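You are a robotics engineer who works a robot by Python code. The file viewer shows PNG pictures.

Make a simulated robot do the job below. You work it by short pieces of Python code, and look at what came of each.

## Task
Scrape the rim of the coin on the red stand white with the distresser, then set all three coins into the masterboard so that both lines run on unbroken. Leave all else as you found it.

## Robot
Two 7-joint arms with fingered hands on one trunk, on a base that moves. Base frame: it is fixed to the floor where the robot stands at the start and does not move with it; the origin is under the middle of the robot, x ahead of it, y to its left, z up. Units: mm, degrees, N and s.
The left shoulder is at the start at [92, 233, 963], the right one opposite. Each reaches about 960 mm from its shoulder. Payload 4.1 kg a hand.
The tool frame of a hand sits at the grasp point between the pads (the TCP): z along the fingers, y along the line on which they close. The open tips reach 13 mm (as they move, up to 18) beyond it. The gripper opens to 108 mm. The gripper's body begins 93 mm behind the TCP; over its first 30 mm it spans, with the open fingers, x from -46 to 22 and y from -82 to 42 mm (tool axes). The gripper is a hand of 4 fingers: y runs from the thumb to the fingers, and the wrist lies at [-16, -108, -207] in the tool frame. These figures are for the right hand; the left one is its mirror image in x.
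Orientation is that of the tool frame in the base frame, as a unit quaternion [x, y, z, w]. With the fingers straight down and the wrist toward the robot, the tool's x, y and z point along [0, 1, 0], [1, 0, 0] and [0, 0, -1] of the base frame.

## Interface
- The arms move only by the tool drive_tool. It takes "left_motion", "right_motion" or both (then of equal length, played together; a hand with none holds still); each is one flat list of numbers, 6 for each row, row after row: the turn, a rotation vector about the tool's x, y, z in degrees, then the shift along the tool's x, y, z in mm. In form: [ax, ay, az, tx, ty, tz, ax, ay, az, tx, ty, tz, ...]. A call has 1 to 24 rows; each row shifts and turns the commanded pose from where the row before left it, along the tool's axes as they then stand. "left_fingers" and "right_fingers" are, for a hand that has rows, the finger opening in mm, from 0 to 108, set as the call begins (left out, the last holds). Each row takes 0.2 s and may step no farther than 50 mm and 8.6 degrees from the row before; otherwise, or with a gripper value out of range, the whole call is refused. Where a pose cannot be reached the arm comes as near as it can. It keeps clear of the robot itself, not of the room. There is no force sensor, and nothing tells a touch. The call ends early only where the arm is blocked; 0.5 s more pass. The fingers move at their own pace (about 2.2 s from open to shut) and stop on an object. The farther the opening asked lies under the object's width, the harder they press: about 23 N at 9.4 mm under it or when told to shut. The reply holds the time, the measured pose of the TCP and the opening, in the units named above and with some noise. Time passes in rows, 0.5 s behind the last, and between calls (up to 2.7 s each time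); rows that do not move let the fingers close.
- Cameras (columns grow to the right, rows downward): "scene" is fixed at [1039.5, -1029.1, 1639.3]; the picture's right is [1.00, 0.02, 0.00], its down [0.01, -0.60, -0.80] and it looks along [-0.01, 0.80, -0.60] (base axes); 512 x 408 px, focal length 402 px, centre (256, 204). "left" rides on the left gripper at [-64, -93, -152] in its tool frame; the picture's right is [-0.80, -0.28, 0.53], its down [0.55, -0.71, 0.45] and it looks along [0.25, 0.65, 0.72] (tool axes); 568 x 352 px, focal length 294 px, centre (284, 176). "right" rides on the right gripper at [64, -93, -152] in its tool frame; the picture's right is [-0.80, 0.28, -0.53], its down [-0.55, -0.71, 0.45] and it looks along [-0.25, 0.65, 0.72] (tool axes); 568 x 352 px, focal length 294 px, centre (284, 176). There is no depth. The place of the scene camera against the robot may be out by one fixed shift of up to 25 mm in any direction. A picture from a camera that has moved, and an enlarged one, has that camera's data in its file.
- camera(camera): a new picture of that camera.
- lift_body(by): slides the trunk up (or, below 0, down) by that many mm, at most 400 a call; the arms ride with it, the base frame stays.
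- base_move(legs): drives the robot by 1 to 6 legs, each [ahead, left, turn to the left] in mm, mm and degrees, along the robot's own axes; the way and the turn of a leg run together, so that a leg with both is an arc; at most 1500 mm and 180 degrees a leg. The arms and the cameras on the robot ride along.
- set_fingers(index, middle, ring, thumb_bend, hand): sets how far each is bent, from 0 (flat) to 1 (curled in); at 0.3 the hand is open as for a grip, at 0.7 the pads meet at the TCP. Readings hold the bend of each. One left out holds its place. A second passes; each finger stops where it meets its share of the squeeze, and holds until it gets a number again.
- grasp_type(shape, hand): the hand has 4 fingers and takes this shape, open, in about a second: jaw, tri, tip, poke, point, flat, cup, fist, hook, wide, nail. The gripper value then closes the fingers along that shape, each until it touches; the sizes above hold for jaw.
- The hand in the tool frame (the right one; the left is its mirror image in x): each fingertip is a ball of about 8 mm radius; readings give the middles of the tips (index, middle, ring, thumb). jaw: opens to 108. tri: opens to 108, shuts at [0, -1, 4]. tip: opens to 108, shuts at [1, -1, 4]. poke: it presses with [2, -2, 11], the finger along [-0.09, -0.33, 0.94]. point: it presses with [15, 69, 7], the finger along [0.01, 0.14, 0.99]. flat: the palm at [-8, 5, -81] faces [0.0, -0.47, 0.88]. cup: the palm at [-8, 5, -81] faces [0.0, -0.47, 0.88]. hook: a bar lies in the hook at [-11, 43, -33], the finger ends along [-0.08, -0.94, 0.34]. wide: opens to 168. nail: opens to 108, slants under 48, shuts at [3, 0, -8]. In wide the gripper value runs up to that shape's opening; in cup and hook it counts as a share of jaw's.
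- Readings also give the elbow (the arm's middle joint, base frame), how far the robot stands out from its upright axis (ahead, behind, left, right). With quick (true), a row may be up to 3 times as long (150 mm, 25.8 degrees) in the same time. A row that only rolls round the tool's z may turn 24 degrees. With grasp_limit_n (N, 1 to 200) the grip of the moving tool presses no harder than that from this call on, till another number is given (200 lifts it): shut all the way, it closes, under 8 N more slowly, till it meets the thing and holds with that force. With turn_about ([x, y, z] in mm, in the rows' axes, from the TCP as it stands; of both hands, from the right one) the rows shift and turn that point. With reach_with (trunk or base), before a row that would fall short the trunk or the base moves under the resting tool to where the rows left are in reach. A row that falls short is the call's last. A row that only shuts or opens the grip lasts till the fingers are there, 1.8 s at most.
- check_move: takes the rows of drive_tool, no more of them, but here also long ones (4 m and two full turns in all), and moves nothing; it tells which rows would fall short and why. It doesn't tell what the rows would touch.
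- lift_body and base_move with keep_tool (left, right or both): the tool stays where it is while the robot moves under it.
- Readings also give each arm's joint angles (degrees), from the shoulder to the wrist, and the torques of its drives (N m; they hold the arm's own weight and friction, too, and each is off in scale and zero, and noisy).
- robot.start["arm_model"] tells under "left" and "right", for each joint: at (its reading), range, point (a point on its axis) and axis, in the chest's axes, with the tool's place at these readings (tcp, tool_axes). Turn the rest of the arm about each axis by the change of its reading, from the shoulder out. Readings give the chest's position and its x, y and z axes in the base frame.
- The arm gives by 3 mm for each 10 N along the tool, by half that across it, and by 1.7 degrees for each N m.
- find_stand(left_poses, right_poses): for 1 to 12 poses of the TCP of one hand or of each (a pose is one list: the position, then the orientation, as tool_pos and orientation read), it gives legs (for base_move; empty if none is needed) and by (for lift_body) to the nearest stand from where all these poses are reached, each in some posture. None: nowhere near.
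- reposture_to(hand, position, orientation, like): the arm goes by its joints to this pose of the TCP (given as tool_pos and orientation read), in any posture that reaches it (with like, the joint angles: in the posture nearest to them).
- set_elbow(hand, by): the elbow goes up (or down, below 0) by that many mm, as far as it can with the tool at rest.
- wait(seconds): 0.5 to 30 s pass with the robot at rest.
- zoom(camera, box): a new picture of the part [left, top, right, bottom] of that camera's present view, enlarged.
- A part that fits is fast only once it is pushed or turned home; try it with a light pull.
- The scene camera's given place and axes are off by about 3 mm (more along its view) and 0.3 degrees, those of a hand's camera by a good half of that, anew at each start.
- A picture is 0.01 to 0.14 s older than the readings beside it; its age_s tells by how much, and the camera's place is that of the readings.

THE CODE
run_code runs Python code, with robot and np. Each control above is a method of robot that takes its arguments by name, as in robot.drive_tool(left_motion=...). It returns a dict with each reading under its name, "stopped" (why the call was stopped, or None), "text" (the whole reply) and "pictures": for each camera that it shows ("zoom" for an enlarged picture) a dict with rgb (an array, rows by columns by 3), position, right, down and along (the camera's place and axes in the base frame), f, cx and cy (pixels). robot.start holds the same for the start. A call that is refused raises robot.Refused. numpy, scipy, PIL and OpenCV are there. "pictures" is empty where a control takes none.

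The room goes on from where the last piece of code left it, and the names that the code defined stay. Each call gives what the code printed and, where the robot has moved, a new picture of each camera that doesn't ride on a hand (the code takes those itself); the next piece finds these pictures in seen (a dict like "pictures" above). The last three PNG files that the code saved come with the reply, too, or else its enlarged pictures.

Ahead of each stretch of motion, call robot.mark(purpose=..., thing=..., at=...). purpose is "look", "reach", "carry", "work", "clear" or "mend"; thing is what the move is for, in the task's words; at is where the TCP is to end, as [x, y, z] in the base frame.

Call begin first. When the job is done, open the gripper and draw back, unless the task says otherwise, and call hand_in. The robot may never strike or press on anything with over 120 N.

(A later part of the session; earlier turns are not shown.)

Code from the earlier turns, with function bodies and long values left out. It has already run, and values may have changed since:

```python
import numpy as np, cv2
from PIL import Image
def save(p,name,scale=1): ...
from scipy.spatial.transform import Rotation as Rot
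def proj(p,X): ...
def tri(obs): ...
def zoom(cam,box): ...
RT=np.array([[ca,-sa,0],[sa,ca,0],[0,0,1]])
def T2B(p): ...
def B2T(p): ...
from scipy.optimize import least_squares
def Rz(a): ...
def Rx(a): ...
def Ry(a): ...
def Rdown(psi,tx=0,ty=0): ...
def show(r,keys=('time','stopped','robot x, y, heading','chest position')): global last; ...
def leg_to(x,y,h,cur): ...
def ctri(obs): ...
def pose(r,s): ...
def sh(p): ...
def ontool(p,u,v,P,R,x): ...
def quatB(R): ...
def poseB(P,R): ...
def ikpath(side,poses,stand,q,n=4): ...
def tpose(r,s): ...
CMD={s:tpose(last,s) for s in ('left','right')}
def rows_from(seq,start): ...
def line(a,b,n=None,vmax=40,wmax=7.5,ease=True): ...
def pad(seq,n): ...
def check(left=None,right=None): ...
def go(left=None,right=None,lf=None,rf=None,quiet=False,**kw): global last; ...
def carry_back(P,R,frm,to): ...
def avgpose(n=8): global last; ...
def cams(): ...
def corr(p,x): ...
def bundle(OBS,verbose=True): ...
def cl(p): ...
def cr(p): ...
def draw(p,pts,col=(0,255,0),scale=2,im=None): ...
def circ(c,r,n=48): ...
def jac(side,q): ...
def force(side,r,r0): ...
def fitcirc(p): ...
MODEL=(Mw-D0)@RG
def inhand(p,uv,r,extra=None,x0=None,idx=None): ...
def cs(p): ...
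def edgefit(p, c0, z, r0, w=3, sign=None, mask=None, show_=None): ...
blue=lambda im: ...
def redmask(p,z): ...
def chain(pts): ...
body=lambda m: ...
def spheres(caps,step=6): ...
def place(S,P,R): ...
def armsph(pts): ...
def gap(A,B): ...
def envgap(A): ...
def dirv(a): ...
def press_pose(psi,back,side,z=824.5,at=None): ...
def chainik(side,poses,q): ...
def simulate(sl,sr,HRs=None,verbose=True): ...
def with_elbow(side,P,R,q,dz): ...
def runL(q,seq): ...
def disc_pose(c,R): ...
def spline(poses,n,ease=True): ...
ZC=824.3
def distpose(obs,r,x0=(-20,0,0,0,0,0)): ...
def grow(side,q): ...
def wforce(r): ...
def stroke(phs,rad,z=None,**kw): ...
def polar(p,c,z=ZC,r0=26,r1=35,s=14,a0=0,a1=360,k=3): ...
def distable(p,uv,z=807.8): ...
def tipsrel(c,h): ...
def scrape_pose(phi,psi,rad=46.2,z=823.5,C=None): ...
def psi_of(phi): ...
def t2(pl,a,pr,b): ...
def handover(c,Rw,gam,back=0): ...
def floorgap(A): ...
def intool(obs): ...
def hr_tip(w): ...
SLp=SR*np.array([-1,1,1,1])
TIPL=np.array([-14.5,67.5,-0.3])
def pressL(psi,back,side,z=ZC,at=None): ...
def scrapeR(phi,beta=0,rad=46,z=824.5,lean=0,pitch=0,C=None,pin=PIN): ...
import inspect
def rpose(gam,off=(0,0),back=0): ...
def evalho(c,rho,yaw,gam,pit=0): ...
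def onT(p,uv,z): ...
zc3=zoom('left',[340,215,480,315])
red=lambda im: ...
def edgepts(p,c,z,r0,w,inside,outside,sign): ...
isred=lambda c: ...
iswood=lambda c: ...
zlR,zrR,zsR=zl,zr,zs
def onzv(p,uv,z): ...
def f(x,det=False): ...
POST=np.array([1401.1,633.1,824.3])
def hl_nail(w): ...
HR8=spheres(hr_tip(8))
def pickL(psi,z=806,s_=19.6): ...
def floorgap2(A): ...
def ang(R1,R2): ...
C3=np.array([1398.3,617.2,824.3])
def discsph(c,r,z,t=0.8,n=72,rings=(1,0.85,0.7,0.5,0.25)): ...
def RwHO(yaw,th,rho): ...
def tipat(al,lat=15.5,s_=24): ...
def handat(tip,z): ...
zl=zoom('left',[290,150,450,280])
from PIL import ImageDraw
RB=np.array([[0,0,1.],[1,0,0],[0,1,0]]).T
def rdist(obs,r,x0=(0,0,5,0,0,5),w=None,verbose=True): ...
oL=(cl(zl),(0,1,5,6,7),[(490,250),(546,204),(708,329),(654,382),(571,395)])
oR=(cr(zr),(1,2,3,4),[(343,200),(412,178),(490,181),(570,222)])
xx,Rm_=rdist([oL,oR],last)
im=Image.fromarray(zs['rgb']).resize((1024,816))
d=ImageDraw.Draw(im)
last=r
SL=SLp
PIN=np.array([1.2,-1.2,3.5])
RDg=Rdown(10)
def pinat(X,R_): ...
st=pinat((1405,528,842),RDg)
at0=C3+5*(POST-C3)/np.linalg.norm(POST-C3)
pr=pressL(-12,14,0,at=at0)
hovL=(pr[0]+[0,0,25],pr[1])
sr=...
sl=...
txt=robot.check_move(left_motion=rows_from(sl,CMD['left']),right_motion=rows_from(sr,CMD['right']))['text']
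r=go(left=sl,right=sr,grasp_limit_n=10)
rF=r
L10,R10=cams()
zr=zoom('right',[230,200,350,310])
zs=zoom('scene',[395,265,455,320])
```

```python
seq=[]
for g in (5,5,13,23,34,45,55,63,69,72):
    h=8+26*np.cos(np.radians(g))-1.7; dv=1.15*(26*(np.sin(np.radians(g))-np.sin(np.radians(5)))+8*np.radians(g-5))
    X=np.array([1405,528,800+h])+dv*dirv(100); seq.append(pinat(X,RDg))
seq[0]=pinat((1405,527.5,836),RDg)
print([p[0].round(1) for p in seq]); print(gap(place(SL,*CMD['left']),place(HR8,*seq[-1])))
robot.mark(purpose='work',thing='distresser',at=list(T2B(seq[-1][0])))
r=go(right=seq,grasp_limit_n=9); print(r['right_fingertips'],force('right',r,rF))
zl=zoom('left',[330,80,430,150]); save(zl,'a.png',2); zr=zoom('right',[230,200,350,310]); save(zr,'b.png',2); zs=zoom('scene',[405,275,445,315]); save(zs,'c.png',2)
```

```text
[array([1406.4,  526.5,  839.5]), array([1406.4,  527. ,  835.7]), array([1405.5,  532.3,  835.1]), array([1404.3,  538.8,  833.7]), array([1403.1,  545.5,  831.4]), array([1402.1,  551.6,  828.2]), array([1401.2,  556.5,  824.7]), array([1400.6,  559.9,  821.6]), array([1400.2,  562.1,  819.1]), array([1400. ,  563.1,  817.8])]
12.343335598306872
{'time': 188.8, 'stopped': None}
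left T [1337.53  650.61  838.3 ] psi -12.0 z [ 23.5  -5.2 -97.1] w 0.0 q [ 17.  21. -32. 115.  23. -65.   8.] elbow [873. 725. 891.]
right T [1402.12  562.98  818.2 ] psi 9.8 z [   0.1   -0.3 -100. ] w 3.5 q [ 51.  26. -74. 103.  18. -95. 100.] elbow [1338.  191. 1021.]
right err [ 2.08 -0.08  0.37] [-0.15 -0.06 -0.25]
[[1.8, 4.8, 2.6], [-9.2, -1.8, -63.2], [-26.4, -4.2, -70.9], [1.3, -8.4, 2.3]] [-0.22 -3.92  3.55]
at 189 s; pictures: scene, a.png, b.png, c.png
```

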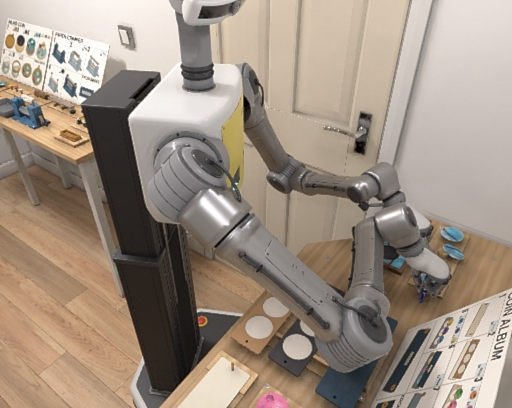

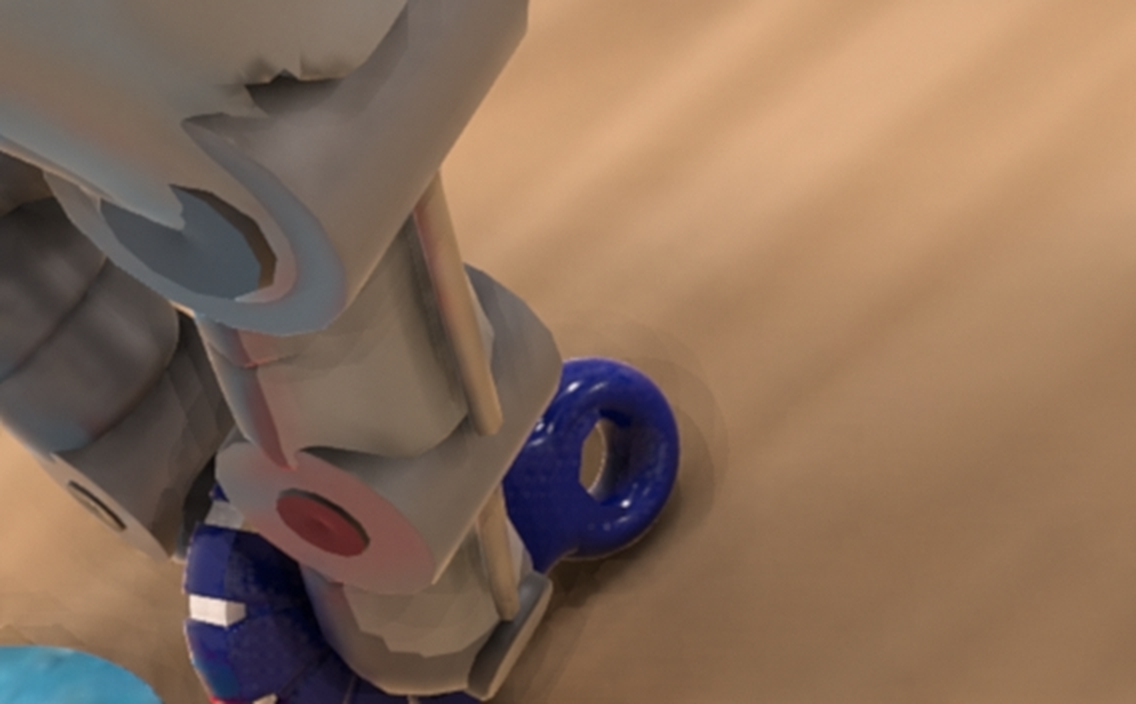

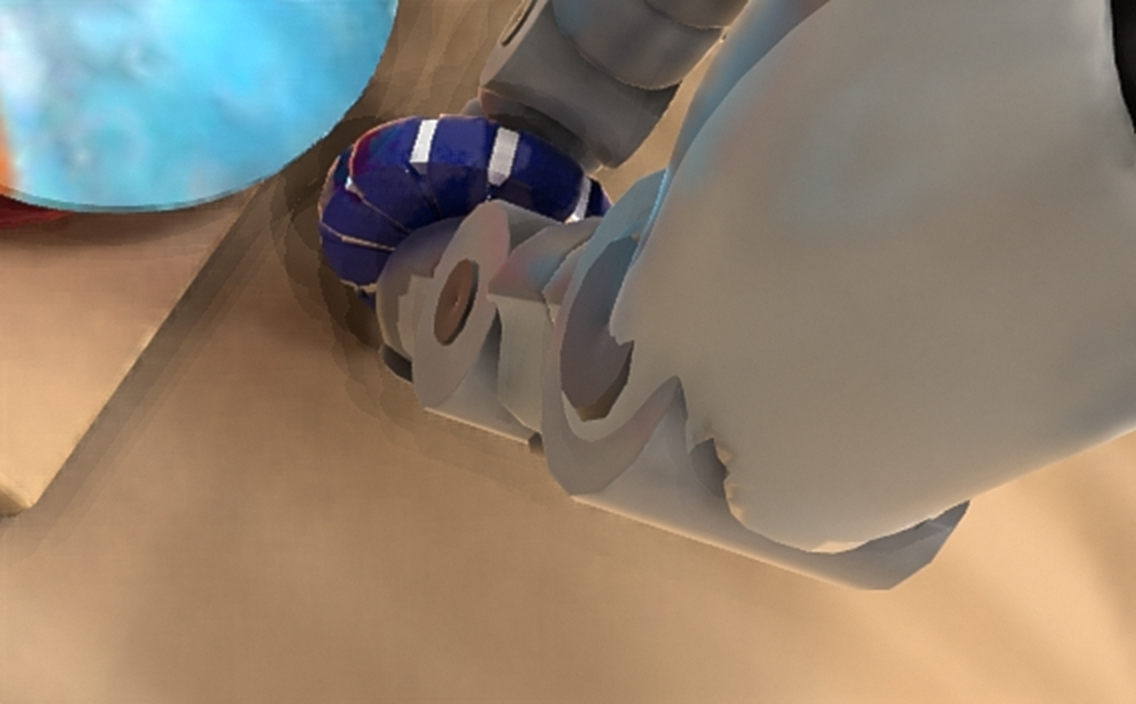

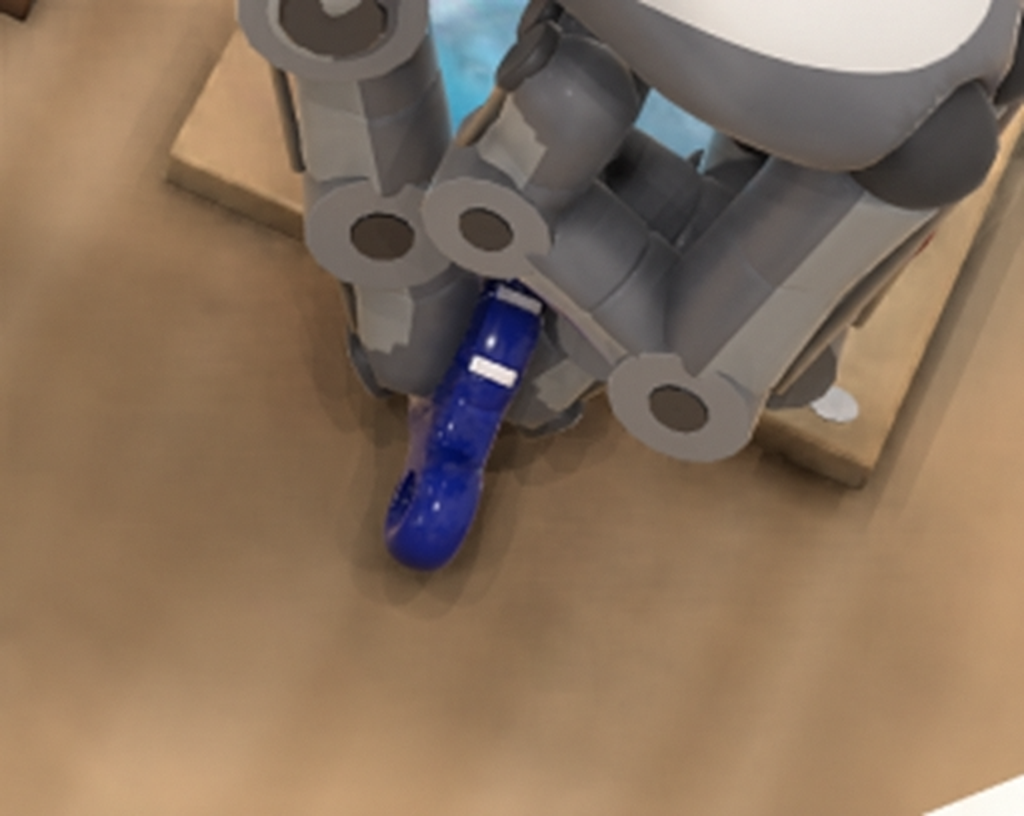

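```python
zl=zoom('left',[325,110,415,175]); save(zl,'a.png',2); zr=zoom('right',[245,205,325,265]); save(zr,'b.png',2)
print(last['right_bend'],last['right_gripper_width']); rr=robot.camera(camera='right'); print(rr.keys())
```

```text
[0.71, 1.0, 1.0, 0.68] 3.5
dict_keys(['stopped', 'text', 'taken', 'pictures'])
at 189 s; pictures: a.png, b.png
```

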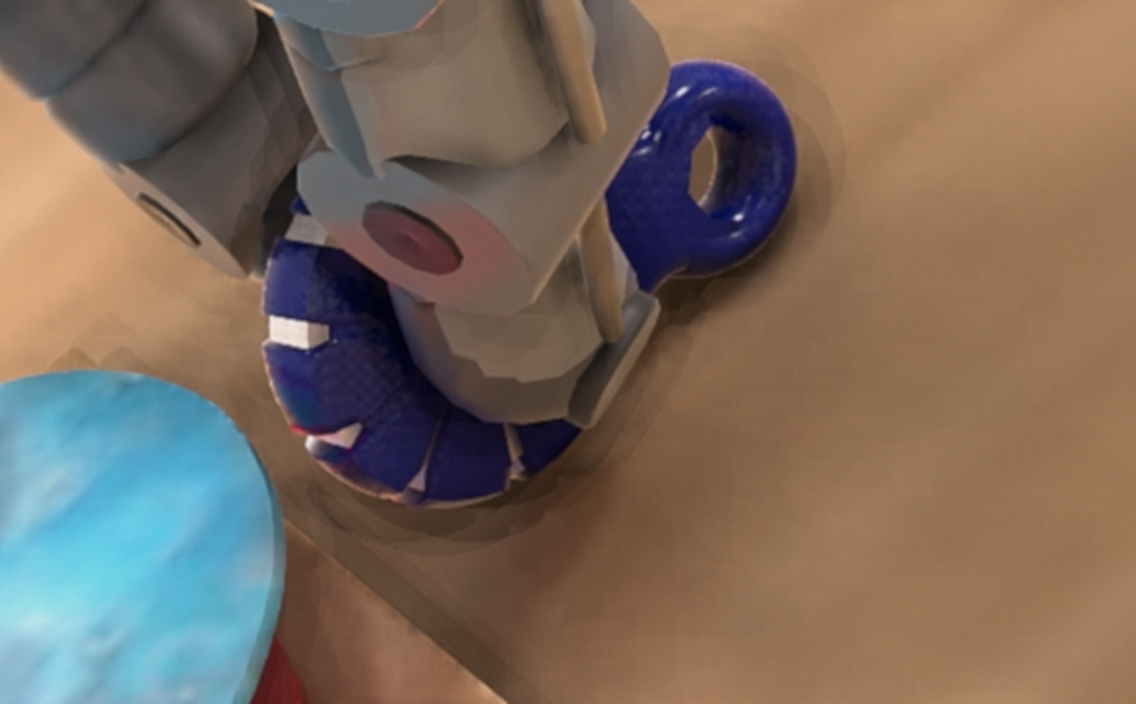

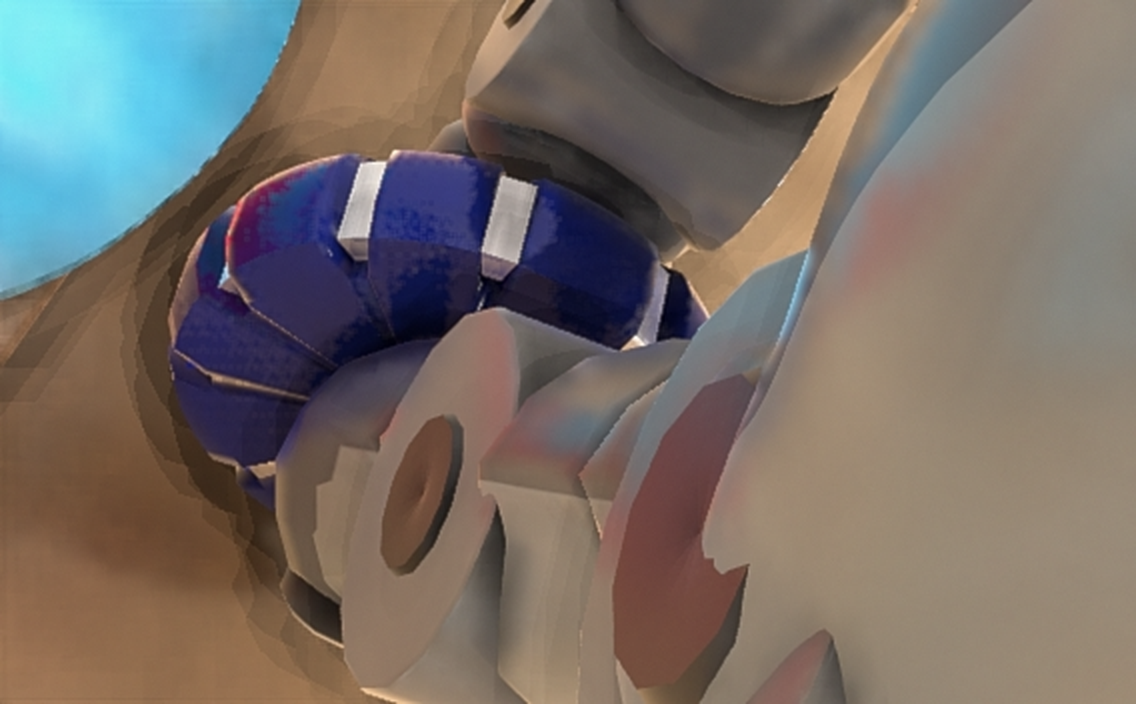

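```python
oL=(cl(zl),(1,2,3,4),[(517,468),(419,480),(349,436),(319,334)])
oR=(cr(zr),(1,2,3,4,5,6),[(262,470),(212,378),(233,285),(356,248),(498,268),(637,345)])
x0=(1,0,4,0,0,72)
rdist([oL],last,x0); rdist([oR],last,x0); xx,Rm_=rdist([oL,oR],last,x0)
PR,RR=tpose(last,'right'); print('centre',PR+RR@xx[:3]); print((xx[:3]+MODEL@Rm_.T).round(1))
for i in range(4): X=t2(zl,oL[2][i],zr,oR[2][i]); print(i+1,X,RR.T@(X-PR))
print(tri([(cl(zl),349/2,436/2),(cr(zr),233/2,285/2)]))
```

```text
in right hand: centre [  7.92 -10.39  -3.03] tilt x,z [3.34 1.51] gamma 70.3 res 0.5
in right hand: centre [ 4.66 -3.22 -0.61] tilt x,z [7.59 0.15] gamma 72.7 res 2.5
in right hand: centre [ 3.69 -0.7   4.54] tilt x,z [ 9.86 -0.79] gamma 68.8 res 6.8
centre [1400.81  566.49  813.65]
[[-0.2 -6.1 16.6]
 [ 8.6 -6.1 16.2]
 [15.  -5.2 10.5]
 [16.9 -4.   3.5]
 [14.  -2.7 -4.2]
 [ 8.1 -1.8 -8.6]
 [-0.6 -1.7 -8.4]
 [-7.8 -2.7 -2.3]]
1 [1395.96  569.68  800.61] [ 7.69 -4.94 17.57]
2 [1394.6   576.59  807.11] [14.71 -5.11 11.05]
3 [1396.2   579.23  813.29] [17.03 -3.09  4.86]
4 [1397.99  576.4   820.95] [13.92 -1.8  -2.79]
(array([1478.73, -313.45,  813.29]), [np.float64(0.4), np.float64(0.4)])
at 189 s; pictures: none, as the robot has not moved
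```

```python
zc=zoom('left',[265,130,375,225]); save(zc,'a.png',2)
blue=lambda im:im[...,0]-im[...,2]
print(edgefit(cl(zc),C3,824.3,31.7,w=3,sign=blue,mask=lambda t:(t>200)|(t<20)))
zc2=zoom('right',[170,150,290,245]); save(zc2,'b.png',2)
print(edgefit(cr(zc2),C3,824.3,31.7,w=3,sign=blue,mask=lambda t:(t>200)&(t<340)))
NOTCH=np.array([17.2,-0.6,4.2])
def scr(phi,depth=0,beta=0,z=823.5,pitch=-8,lean=0,C=None):
    C=POST if C is None else C
    R_=Rdown(phi+90+beta)@Ry(lean)@Rx(pitch); c=C+(31.75-depth)*dirv(phi); c[2]=z
    return c-R_@NOTCH,R_
pl=pressL(-12,14,0,at=POST+np.array([-1,-5,0])); pl=(pl[0]-[0,0,6],pl[1])
phis=list(range(-95,60,10))
o=simulate([pl],[scr(p) for p in phis],HR8); print(phis)
```

```text
(array([1393.74,  618.21,   31.84]), np.float64(0.11410089176920302), np.int64(60))
(array([1397.2 ,  617.76,   32.19]), np.float64(0.05531089376064102), np.int64(47))
hands, Lwall, Lposter, Rwall, Rposter, eL, eR, Lelbow v,z, Relbow z, q6L, q6R
[[ -12  137  183  180  109    0    0  722  887 1008  -60 -107]
 [   0  137  183  173  106    0    0  722  887 1019  -60  -99]
 [  18  137  183  164  100    0    0  722  887 1031  -60  -90]
 [  28  137  183  155   97    0    0  722  887 1044  -60  -80]
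 [  29  137  183  145   95    0    0  722  887 1058  -60  -70]
 [  30  137  183  136   81    0    0  722  887 1073  -60  -59]
 [  30  137  183  128   70    0    0  722  887 1090  -60  -48]
 [  31  137  183  122   50    0    0  722  887 1111  -60  -37]
 [  32  137  183  118   30    0    0  722  887 1140  -60  -26]
 [  33  137  183  102   17    0    0  722  887 1183  -60  -12]
 [  34  137  183   78   11    0    0  722  887 1179  -60  -17]
 [  35  137  183   57    2    0    0  722  887 1143  -60  -32]
 [  36  137  183   38    1    0    0  722  887 1127  -60  -45]
 [  36  137  183   24    8    0    0  722  887 1121  -60  -57]
 [  33  137  183   13   27    0    0  722  887 1123  -60  -68]
 [  24  137  183    9   65    0    3  722  887 1127  -60  -85]]
[-95, -85, -75, -65, -55, -45, -35, -25, -15, -5, 5, 15, 25, 35, 45, 55]
at 189 s; pictures: a.png, b.png
```

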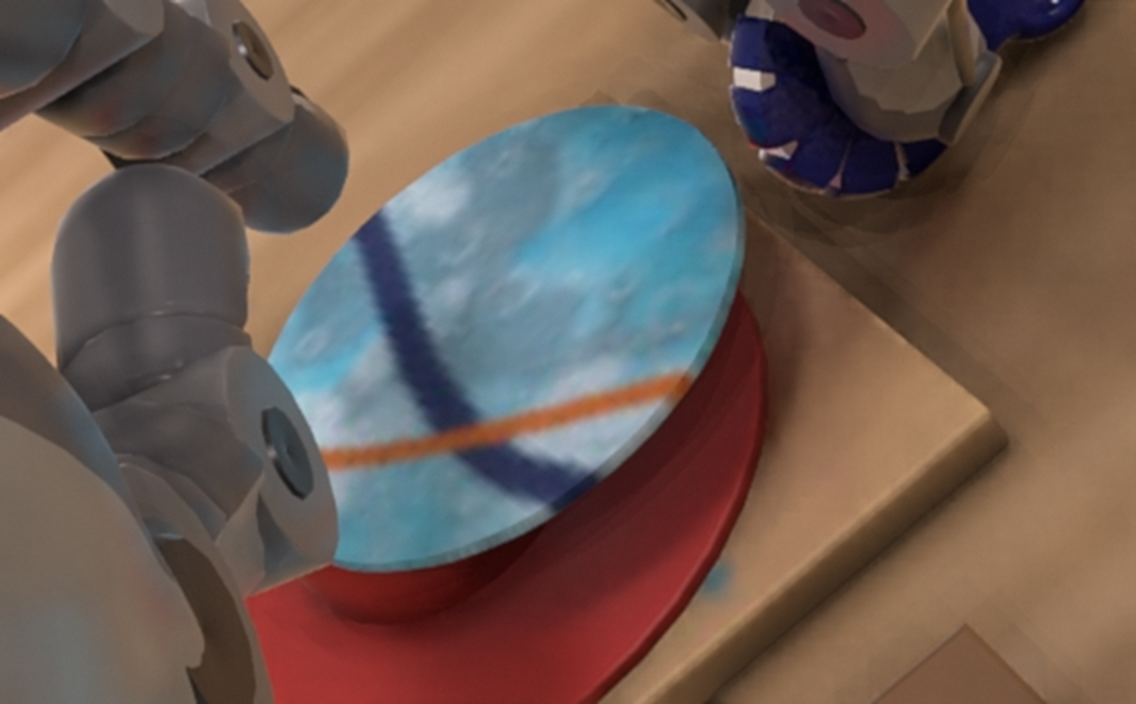

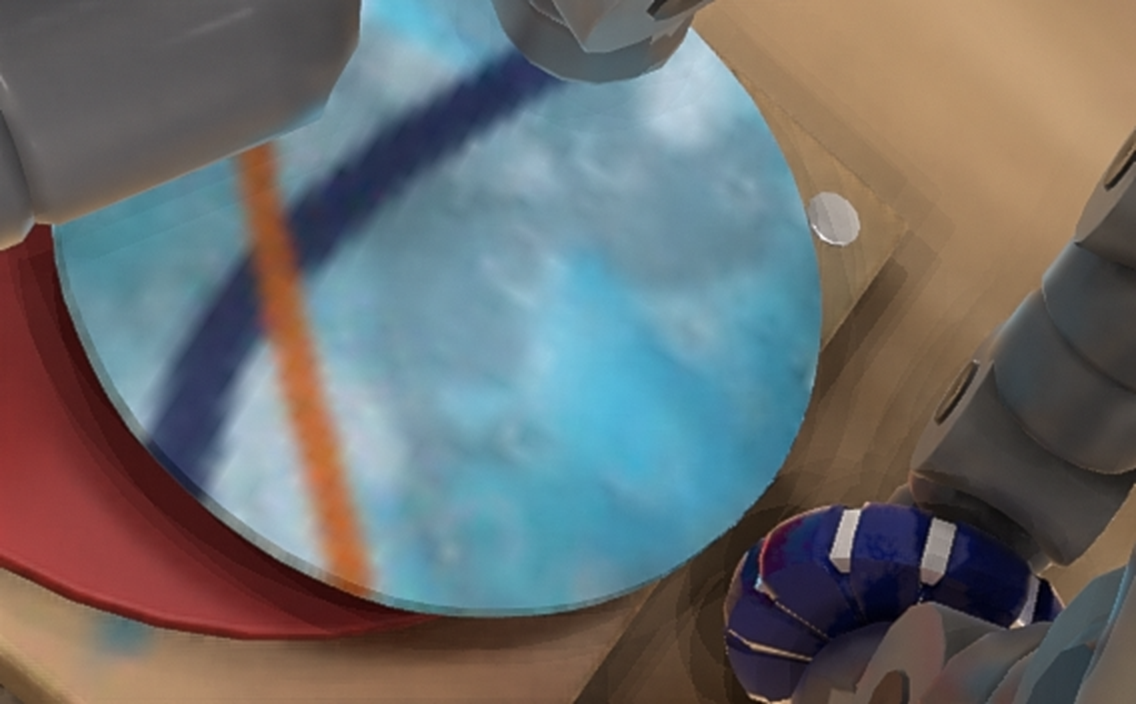

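```python
for a_,b_ in (((463,437),(280,258)),((688,380),(357,582)),((575,492),(180,462))):
    X,res_=tri([(cl(zc),a_[0]/2,a_[1]/2),(cr(zc2),b_[0]/2,b_[1]/2)]); print(B2T(X),res_)
for z in (821.5,822.5,823.5,824.5):
    print(z,edgefit(cl(zc),(1396,618),z,31.7,w=3,sign=blue,mask=lambda t:(t>200)|(t<20))[0],edgefit(cr(zc2),(1397,618),z,31.7,w=3,sign=blue,mask=lambda t:(t>200)&(t<340))[0],edgefit(cs(zsR),(1398,617),z,31.7,w=3,sign=blue)[0],edgefit(cl(zc3),(1397,618),z,31.7,w=3,sign=blue,mask=lambda t:(t>100)&(t<340))[0])
print(edgefit(cl(zc),POST,805.9,41,w=3,sign=lambda im:im[...,1],mask=lambda t:(t>150)&(t<250)),edgefit(cr(zc2),POST,805.9,41,w=3,sign=lambda im:im[...,1],mask=lambda t:(t>175)&(t<225)))
```

```text
[1386.57  626.75  820.15] [np.float64(0.1), np.float64(0.1)]
[1370.17  605.91  819.77] [np.float64(0.2), np.float64(0.2)]
[1368.9   621.43  819.42] [np.float64(0.0), np.float64(0.0)]
821.5 [1397.66  618.18   32.42] [1399.1   617.84   32.81] [1398.57  618.02   32.33] [1398.87  616.61   32.02]
822.5 [1396.27  618.16   32.19] [1398.42  617.79   32.57] [1398.63  616.95   32.3 ] [1397.99  617.1    31.84]
823.5 [1394.89  618.12   31.94] [1397.74  617.79   32.37] [1398.69  615.87   32.25] [1397.11  617.58   31.67]
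824.5 [1393.47  618.18   31.77] [1397.06  617.78   32.17] [1398.76  614.81   32.21] [1396.21  618.07   31.48]
(array([1398.46,  633.03,   39.95]), np.float64(0.05258867120451427), np.int64(22)) (array([1400.45,  633.21,   40.82]), np.float64(0.01457231519896851), np.int64(11))
at 189 s; pictures: none, as the robot has not moved
```

```python
C3=np.array([1398.4,617.7,822.5]); POST[2]=822.5; TIPL=np.array([-14.9,67.3,0.3])
dC=POST-C3; at0=C3+4*dC/np.linalg.norm(dC)
def prs(at,over): return pressL(-12,14,0,z=824.1-over,at=at)
sl=line(CMD['left'],prs(at0,-3),3)+[prs(at0,1),prs(at0,3),prs(at0,3)]+line(prs(at0,3),prs(at0+dC,3),4)
P0,R0_=CMD['right']; sb=scr(-62,depth=-22,z=826)
sr=[(P0+[0,0,5],R0_)]+line((P0+[0,0,5],R0_),sb,6)
print(sb[0]); o=simulate(sl,sr,HR8)
txt=robot.check_move(left_motion=rows_from(sl,CMD['left']),right_motion=rows_from(pad(sr,len(sl)),CMD['right']))['text']; print(txt)
if 'every row is in reach' in txt and o[:,0].min()>7:
    robot.mark(purpose='mend',thing='coin on the red stand',at=list(T2B(sl[-1][0])))
    rF=last; r=go(left=sl,right=sr,grasp_limit_n=16); print(r['left_fingertips'],r['right_fingertips'],force('left',r,rF))
    zc=zoom('left',[260,110,400,230]); save(zc,'a.png',2); zc2=zoom('right',[150,140,330,270]); save(zc2,'b.png',2)
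```

```text
[1434.42  570.46  830.24]
hands, Lwall, Lposter, Rwall, Rposter, eL, eR, Lelbow v,z, Relbow z, q6L, q6R
[[  19  134  179  171   86    0    0  725  890 1022  -64  -95]
 [  25  137  178  168   86    0    0  722  888 1025  -62  -93]
 [  32  138  178  163   87    0    0  721  887 1029  -62  -90]
 [  40  139  177  157   88    0    0  720  886 1034  -61  -86]
 [  43  140  177  151   88    0    0  719  886 1038  -61  -82]
 [  44  140  177  146   88    0    0  719  886 1042  -61  -79]
 [  48  138  180  142   87    0    0  721  887 1045  -60  -77]
 [  51  135  185  142   87    0    0  724  888 1045  -60  -77]
 [  55  132  189  142   87    0    0  727  890 1045  -60  -77]
 [  57  130  192  142   87    0    0  729  891 1045  -60  -77]]
every row is in reach
left fingertips at the last pose, as now bent (base frame): [[1515.0, -269.0, 828.0], [1475.0, -188.0, 868.0], [1483.0, -174.0, 875.0], [1491.0, -238.0, 849.0]]
right fingertips at the last pose, as now bent (base frame): [[1512.0, -341.0, 828.0], [1494.0, -350.0, 892.0], [1489.0, -367.0, 900.0], [1499.0, -340.0, 827.0]]
{'time': 191.2, 'stopped': None}
left T [1340.84  665.38  811.4 ] psi -12.3 z [ 23.8  -5.5 -97. ] w 103.5 q [ 16.  22. -32. 111.  25. -60.   5.] elbow [862. 729. 890.]
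right T [1435.98  571.09  830.2 ] psi 27.8 z [ 12.6   6.8 -99. ] w 1.3 q [ 52.  33. -78. 104.  11. -77.  90.] elbow [1355.  153. 1046.]
left err [-0.1   0.18 -0.21] [-0.18 -0.11 -0.37]
right err [ 1.57  0.63 -0.04] [ 0.16 -0.14 -0.16]
[[-14.8, 68.1, -1.0], [10.6, -6.6, -60.0], [27.2, -10.2, -67.5], [-11.5, 33.4, -29.4]] [[0.8, 5.6, 4.1], [-9.2, -1.8, -63.2], [-26.4, -4.2, -70.9], [1.0, -7.3, 2.0]] [-1.61 -1.85  2.95]
at 191 s; pictures: scene, a.png, b.png
```

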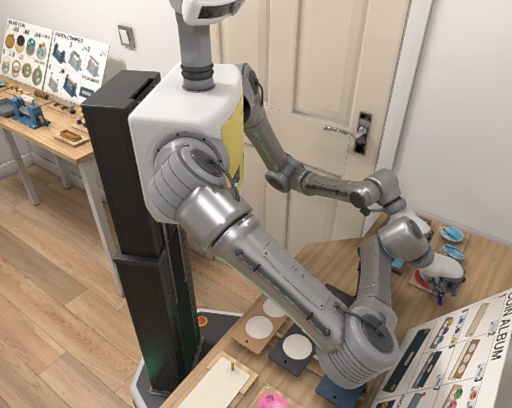

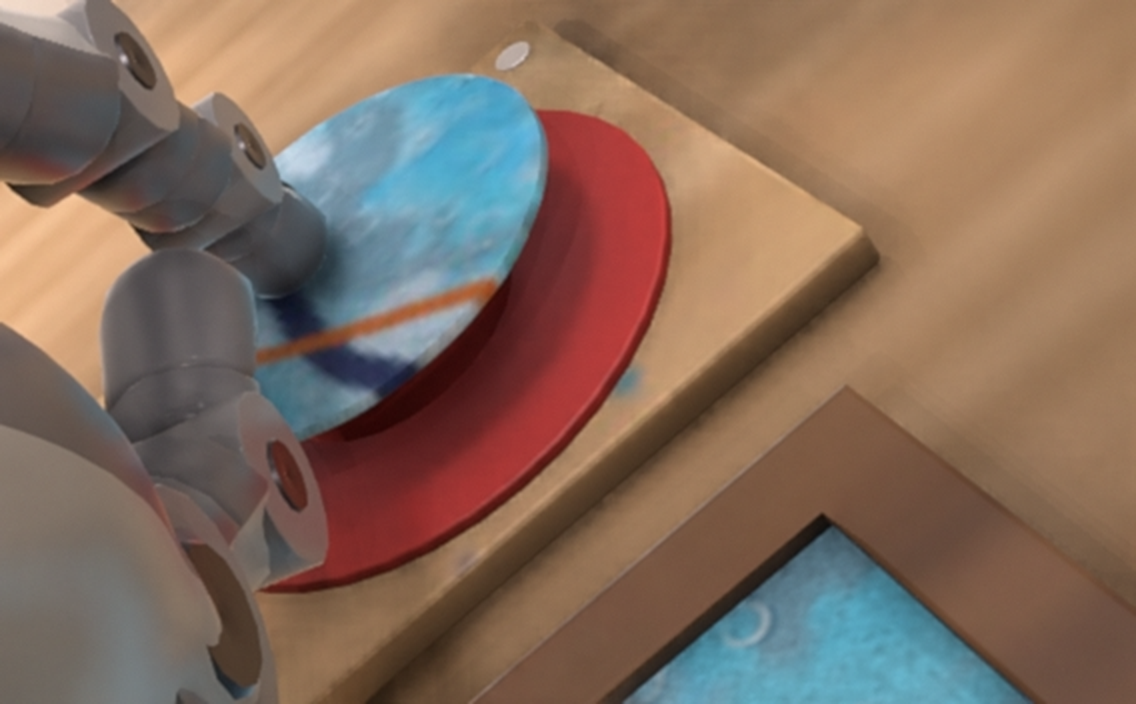

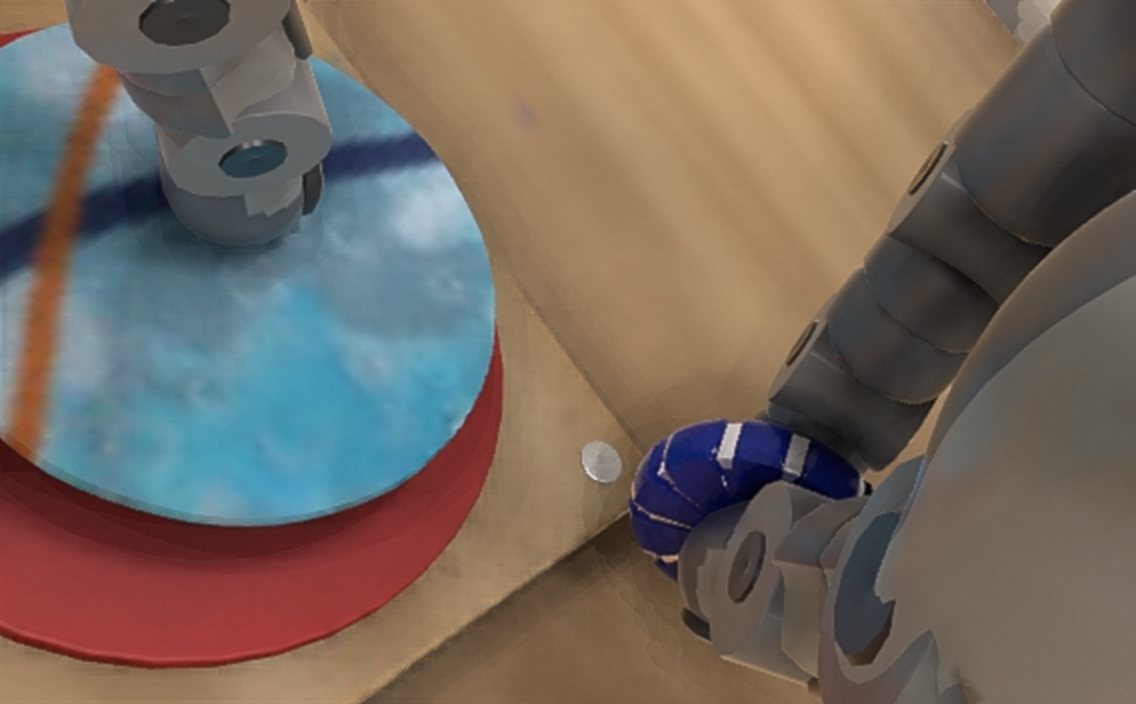

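```python
for nm,p,m,m2 in (('L',cl(zc),lambda t:(t>160)&(t<340),lambda t:(t>140)&(t<280)),('R',cr(zc2),lambda t:(t>215)|(t<30),lambda t:(t>200)&(t<330))):
    print(nm,'red',edgefit(p,POST,805.9,41,w=3,sign=lambda im:im[...,1],mask=m2))
    for z in (820.5,822.5,824.5): print(nm,z,edgefit(p,POST,z,31.9,w=3,sign=blue,mask=m))
for a_,b_ in (((310,343),(60,222)),((492,290),(24,448))):
    X,res_=tri([(cl(zc),a_[0]/2,a_[1]/2),(cr(zc2),b_[0]/2,b_[1]/2)]); print(B2T(X),res_)
zl=zoom('left',[300,40,400,130]); zr=zoom('right',[245,205,325,265]); save(zl,'a.png',2); save(zr,'b.png',2)
```

```text
L red (array([1401.06,  634.41,   41.24]), np.float64(0.06659399680223999), np.int64(47))
L 820.5 (array([1404.66,  634.79,   34.03]), np.float64(0.14975120497436478), np.int64(60))
L 822.5 (array([1401.2 ,  634.75,   33.44]), np.float64(0.18312543448580598), np.int64(60))
L 824.5 (array([1397.75,  634.6 ,   32.78]), np.float64(0.16944629600556738), np.int64(60))
R red (array([1401.06,  634.5 ,   41.73]), np.float64(0.03870771312848831), np.int64(38))
R 820.5 (array([1401.89,  634.09,   32.77]), np.float64(0.032420400748428335), np.int64(59))
R 822.5 (array([1400.56,  633.32,   32.32]), np.float64(0.03682656687429642), np.int64(59))
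R 824.5 (array([1399.25,  632.55,   31.88]), np.float64(0.028867197263732436), np.int64(59))
[1386.76  642.5   823.24] [np.float64(0.3), np.float64(0.3)]
[1371.08  622.19  822.22] [np.float64(0.1), np.float64(0.1)]
at 191 s; pictures: a.png, b.png
```

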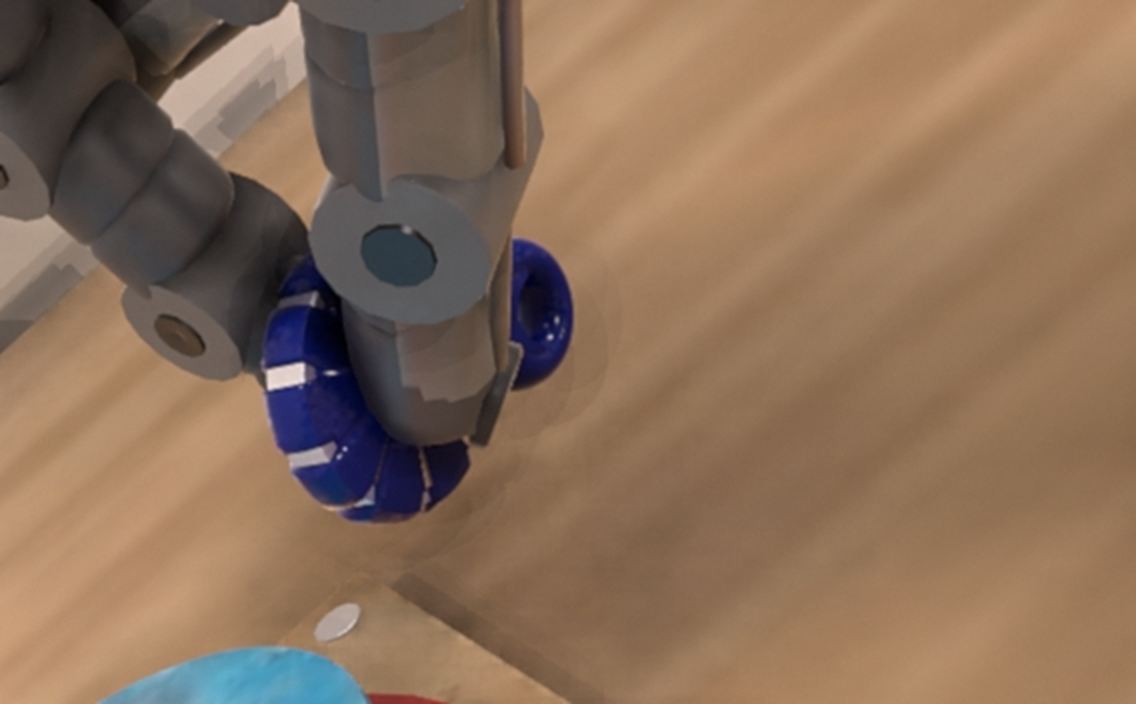

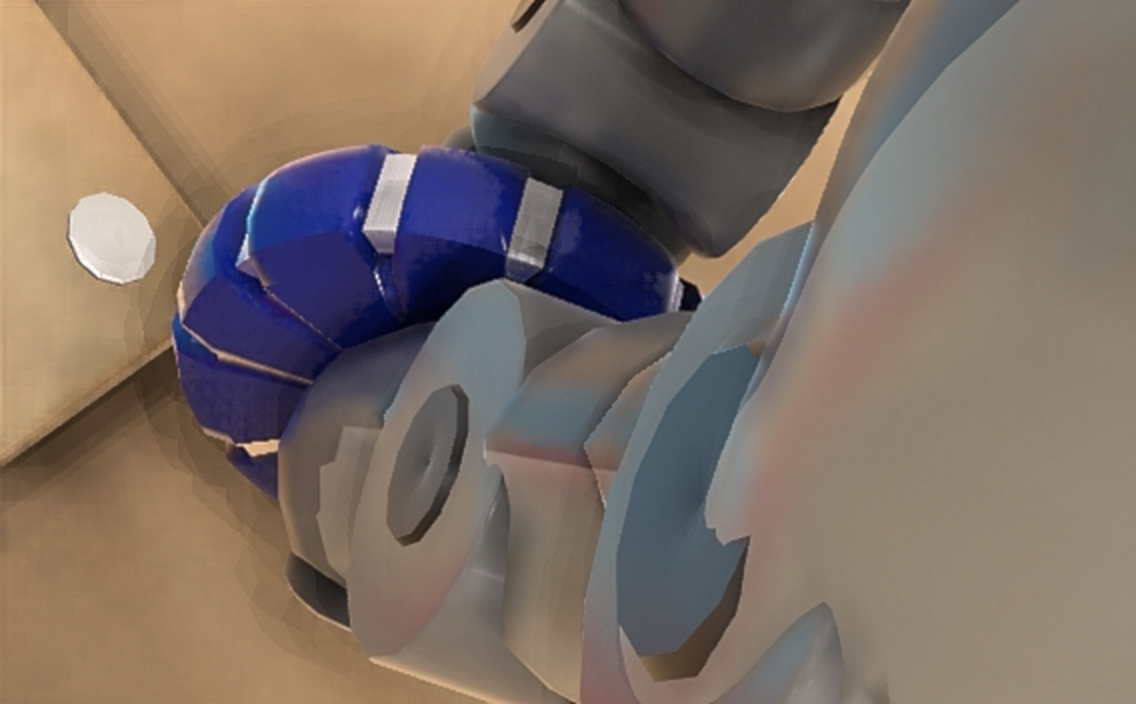

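```python
oL=(cl(zl),(1,2,3,4,5),[(427,492),(367,497),(328,453),(307,374),(318,298)])
oR=(cr(zr),(1,2,3,4,5),[(258,448),(220,355),(246,262),(381,243),(524,270)])
xx,Rm_=rdist([oL,oR],last,(3,0,4,8,0,72)); PR,RR=tpose(last,'right')
print((xx[:3]+MODEL@Rm_.T).round(1)[1:6])
for i in range(5): X=t2(zl,oL[2][i],zr,oR[2][i]); print(i+1,X,RR.T@(X-PR))
print('n world',RR@Rm_[:,2])
```

```text
in right hand: centre [3.11 0.52 2.69] tilt x,z [5.63 3.69] gamma 67.4 res 6.7
[[  8.6  -3.6  14.6]
 [ 14.8  -2.6   8.7]
 [ 16.5  -1.8   1.6]
 [ 13.4  -1.3  -6.1]
 [  7.4  -1.2 -10.4]]
1 [1430.61  577.81  815.1 ] [ 8.43 -3.76 14.72]
2 [1428.24  583.49  820.48] [14.56 -2.44  9.49]
3 [1425.7   585.54  829.07] [17.58 -2.49  0.8 ]
4 [1427.55  582.08  836.36] [13.66 -1.43 -6.42]
5 [1430.06  576.34  840.81] [  7.42  -1.24 -10.89]
n world [0.91 0.41 0.04]
at 191 s; pictures: none, as the robot has not moved
```

```python
C3=np.array([1400.6,633.3,822.7]); DCR=np.array([3.1,0.3,2.7])
def discat(X,R_): return np.array(X,float)-R_@DCR,R_
P0,R0_=CMD['right']; c0=P0+R0_@DCR; print(c0)
Rl=Rdown(28)@Ry(11)@Rx(-6); c1=c0+4*dirv(-62)
a1=discat([c1[0],c1[1],825],Rl); a2=discat([c1[0]-.4,c1[1]+.8,818.5],Rl); a3=discat([c1[0]-1,c1[1]+2,814.2],Rl)
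Ru=Rdown(28)@Rx(-6); cs_=C3+(31.9+15+3)*dirv(-62)
a4=discat([c1[0]-1,c1[1]+2,824],Rdown(28)@Ry(8)@Rx(-6)); a5=discat([cs_[0],cs_[1],824.2],Ru)
sr=line(CMD['right'],a1,2)+[a2,a3,a3,a4]+line(a4,a5,3)
sl=[CMD['left']]*6+line(CMD['left'],prs(at0+dC,9),3)
o=simulate(sl,sr,HR8)
if o[:,0].min()>15 and o[:,4].min()>20:
    robot.mark(purpose='reach',thing='rim of the coin on the red stand',at=list(T2B(a5[0])))
    r=go(left=sl,right=sr); print(r['left_fingertips'],r['right_fingertips'],force('left',r,rF))
    zl=zoom('left',[285,65,375,145]); zr=zoom('right',[235,195,325,270]); save(zl,'a.png',2); save(zr,'b.png',2)
```

```text
[1433.56  573.51  827.61]
hands, Lwall, Lposter, Rwall, Rposter, eL, eR, Lelbow v,z, Relbow z, q6L, q6R
[[  59  130  192  136   72    0    0  729  891 1042  -60  -71]
 [  61  130  192  130   57    0    0  729  891 1037  -60  -66]
 [  60  130  192  130   55    0    0  729  891 1034  -60  -65]
 [  60  130  192  131   55    0    0  729  891 1032  -60  -65]
 [  60  130  192  131   55    0    0  729  891 1032  -60  -65]
 [  59  130  192  133   65    0    0  729  891 1040  -60  -69]
 [  53  130  192  137   76    0    0  729  891 1041  -60  -72]
 [  44  131  192  144   91    0    0  728  890 1043  -59  -75]
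 [  38  131  192  149   96    0    0  728  890 1045  -59  -77]]
{'time': 193.6, 'stopped': None}
left T [1341.07  664.69  809.  ] psi -12.0 z [ 25.4  -5.8 -96.5] w 103.5 q [ 16.  22. -32. 111.  25. -58.   5.] elbow [857. 729. 891.]
right T [1425.93  585.54  827.5 ] psi 28.0 z [  9.1   5.2 -99.5] w 2.1 q [ 53.  31. -78. 102.  14. -77.  90.] elbow [1357.  172. 1042.]
left err [ 0.13 -0.51  3.39] [-0.44 -1.06 -0.07]
right err [ 0.96 -0.69  0.65] [0.16 0.08 0.01]
[[-15.5, 68.8, -1.0], [10.6, -6.6, -60.0], [27.2, -10.2, -67.5], [-11.5, 33.4, -29.4]] [[0.8, 5.6, 4.1], [-9.2, -1.8, -63.2], [-26.4, -4.2, -70.9], [1.0, -7.3, 2.0]] [-6.19 -1.14 11.63]
at 194 s; pictures: scene, a.png, b.png
```

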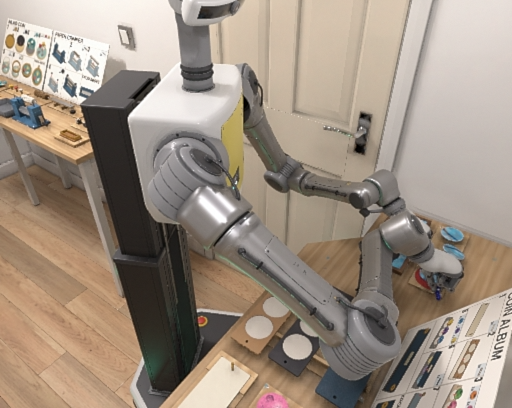

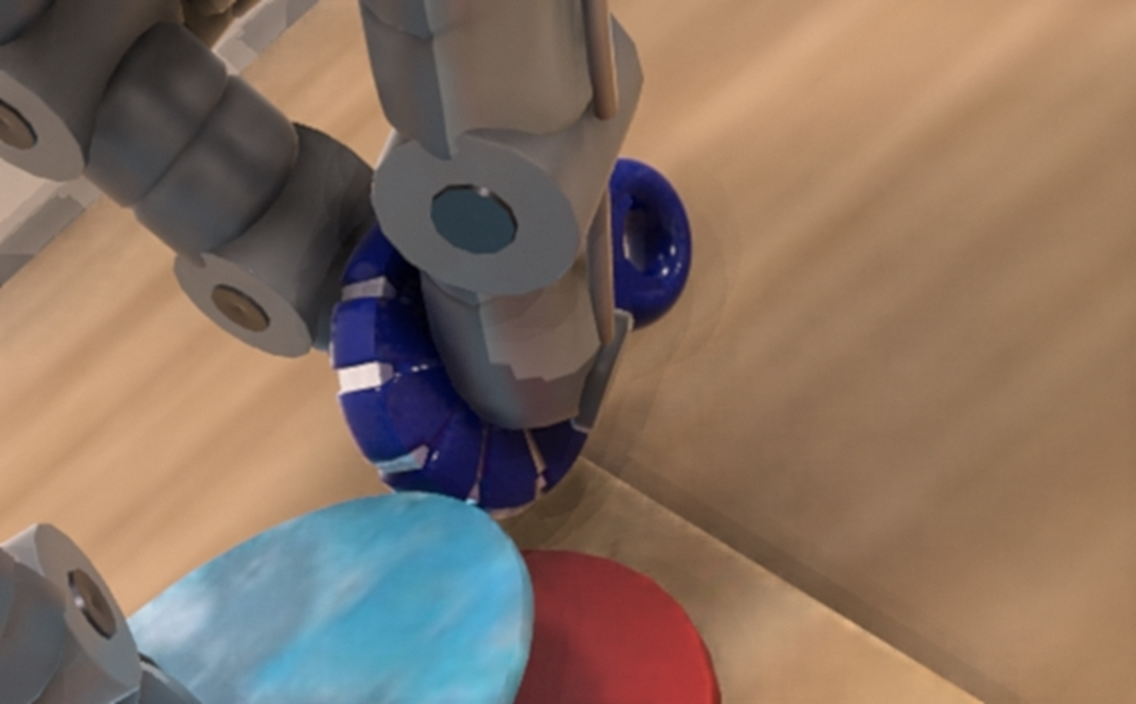

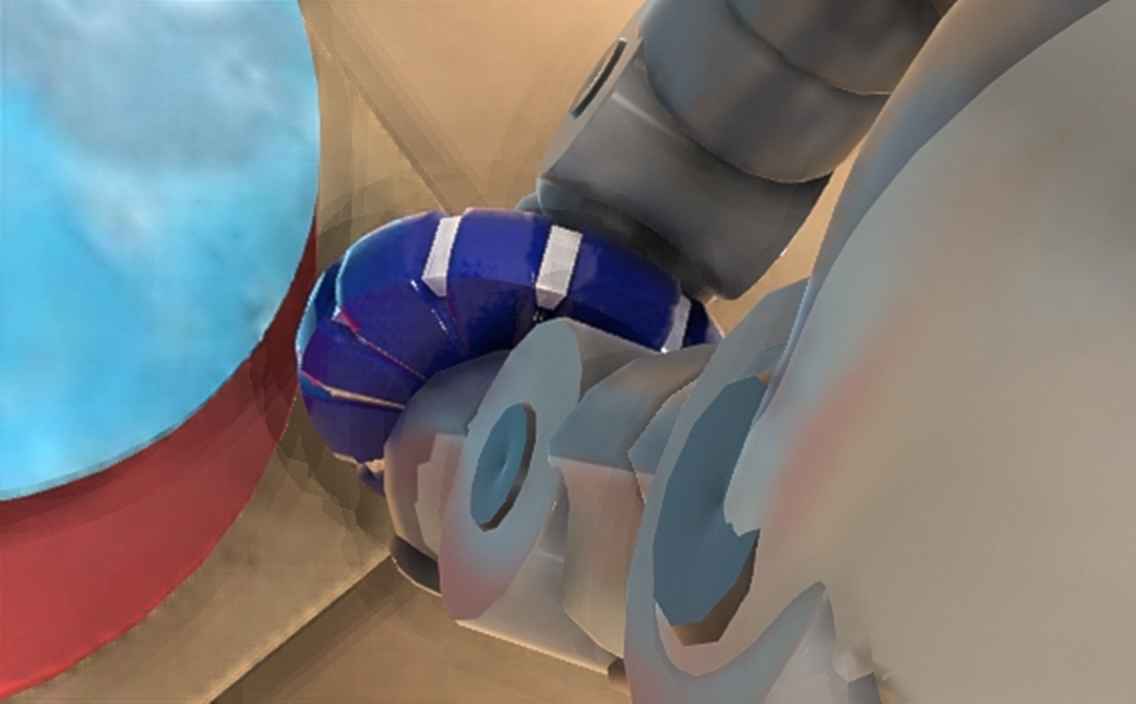

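```python
oL=(cl(zl),(1,2,3,4,5),[(541,480),(474,494),(421,457),(385,372),(386,289)])
oR=(cr(zr),(1,2,3,4,5),[(376,467),(333,392),(346,320),(437,287),(550,298)])
xx,Rm_=rdist([oL,oR],last,(3,0,4,8,0,72)); PR,RR=tpose(last,'right')
M=xx[:3]+MODEL@Rm_.T; print(M.round(1)[1:6], (PR+M@RR.T)[3],'centre',PR+RR@xx[:3])
for i in range(5): X=t2(zl,oL[2][i],zr,oR[2][i]); print(i+1,X,RR.T@(X-PR))
print('n world',RR@Rm_[:,2])
zc=zoom('left',[260,100,400,220]); zc2=zoom('right',[150,150,310,280])
for a_ in (zc,zc2): pass
for nm,p,m in (('L',cl(zc),lambda t:(t>250)&(t<350)),('R',cr(zc2),lambda t:(t>215)|(t<30))):
    for z in (821.7,822.7,823.7): print(nm,z,edgefit(p,C3,z,32,w=2,sign=blue,mask=m))
save(zc,'a.png',2); save(zc2,'b.png',2)
```

```text
in right hand: centre [2.37 2.75 4.83] tilt x,z [ 5.98 -0.72] gamma 73.8 res 5.5
[[ 6.2 -1.9 17.2]
 [13.1 -1.5 12. ]
 [15.5 -0.8  5.2]
 [13.4  0.1 -2.9]
 [ 7.9  0.7 -7.8]] [1418.43  599.17  822.32] centre [1427.67  589.17  822.99]
1 [1422.78  590.8   810.08] [ 6.07 -2.13 17.31]
2 [1419.68  596.96  815.27] [12.99 -1.44 12.19]
3 [1417.91  599.66  822.89] [16.22 -0.93  4.59]
4 [1418.81  597.62  831.24] [14.02 -0.23 -3.74]
5 [1421.98  592.65  835.83] [ 8.16  0.72 -8.28]
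n world [0.88 0.48 0.  ]
L 821.7 (array([1403.99,  633.05,   32.54]), np.float64(0.093586996786307), np.int64(33))
L 822.7 (array([1402.16,  633.09,   32.28]), np.float64(0.10838416096731152), np.int64(33))
L 823.7 (array([1400.35,  633.05,   31.96]), np.float64(0.08715756390954255), np.int64(33))
R 821.7 (array([1402.22,  632.33,   32.46]), np.float64(0.03133446891800418), np.int64(59))
R 822.7 (array([1401.53,  632.07,   32.24]), np.float64(0.04888760827726912), np.int64(59))
R 823.7 (array([1400.83,  631.8 ,   32.02]), np.float64(0.03633895210629845), np.int64(59))
at 194 s; pictures: a.png, b.png
```

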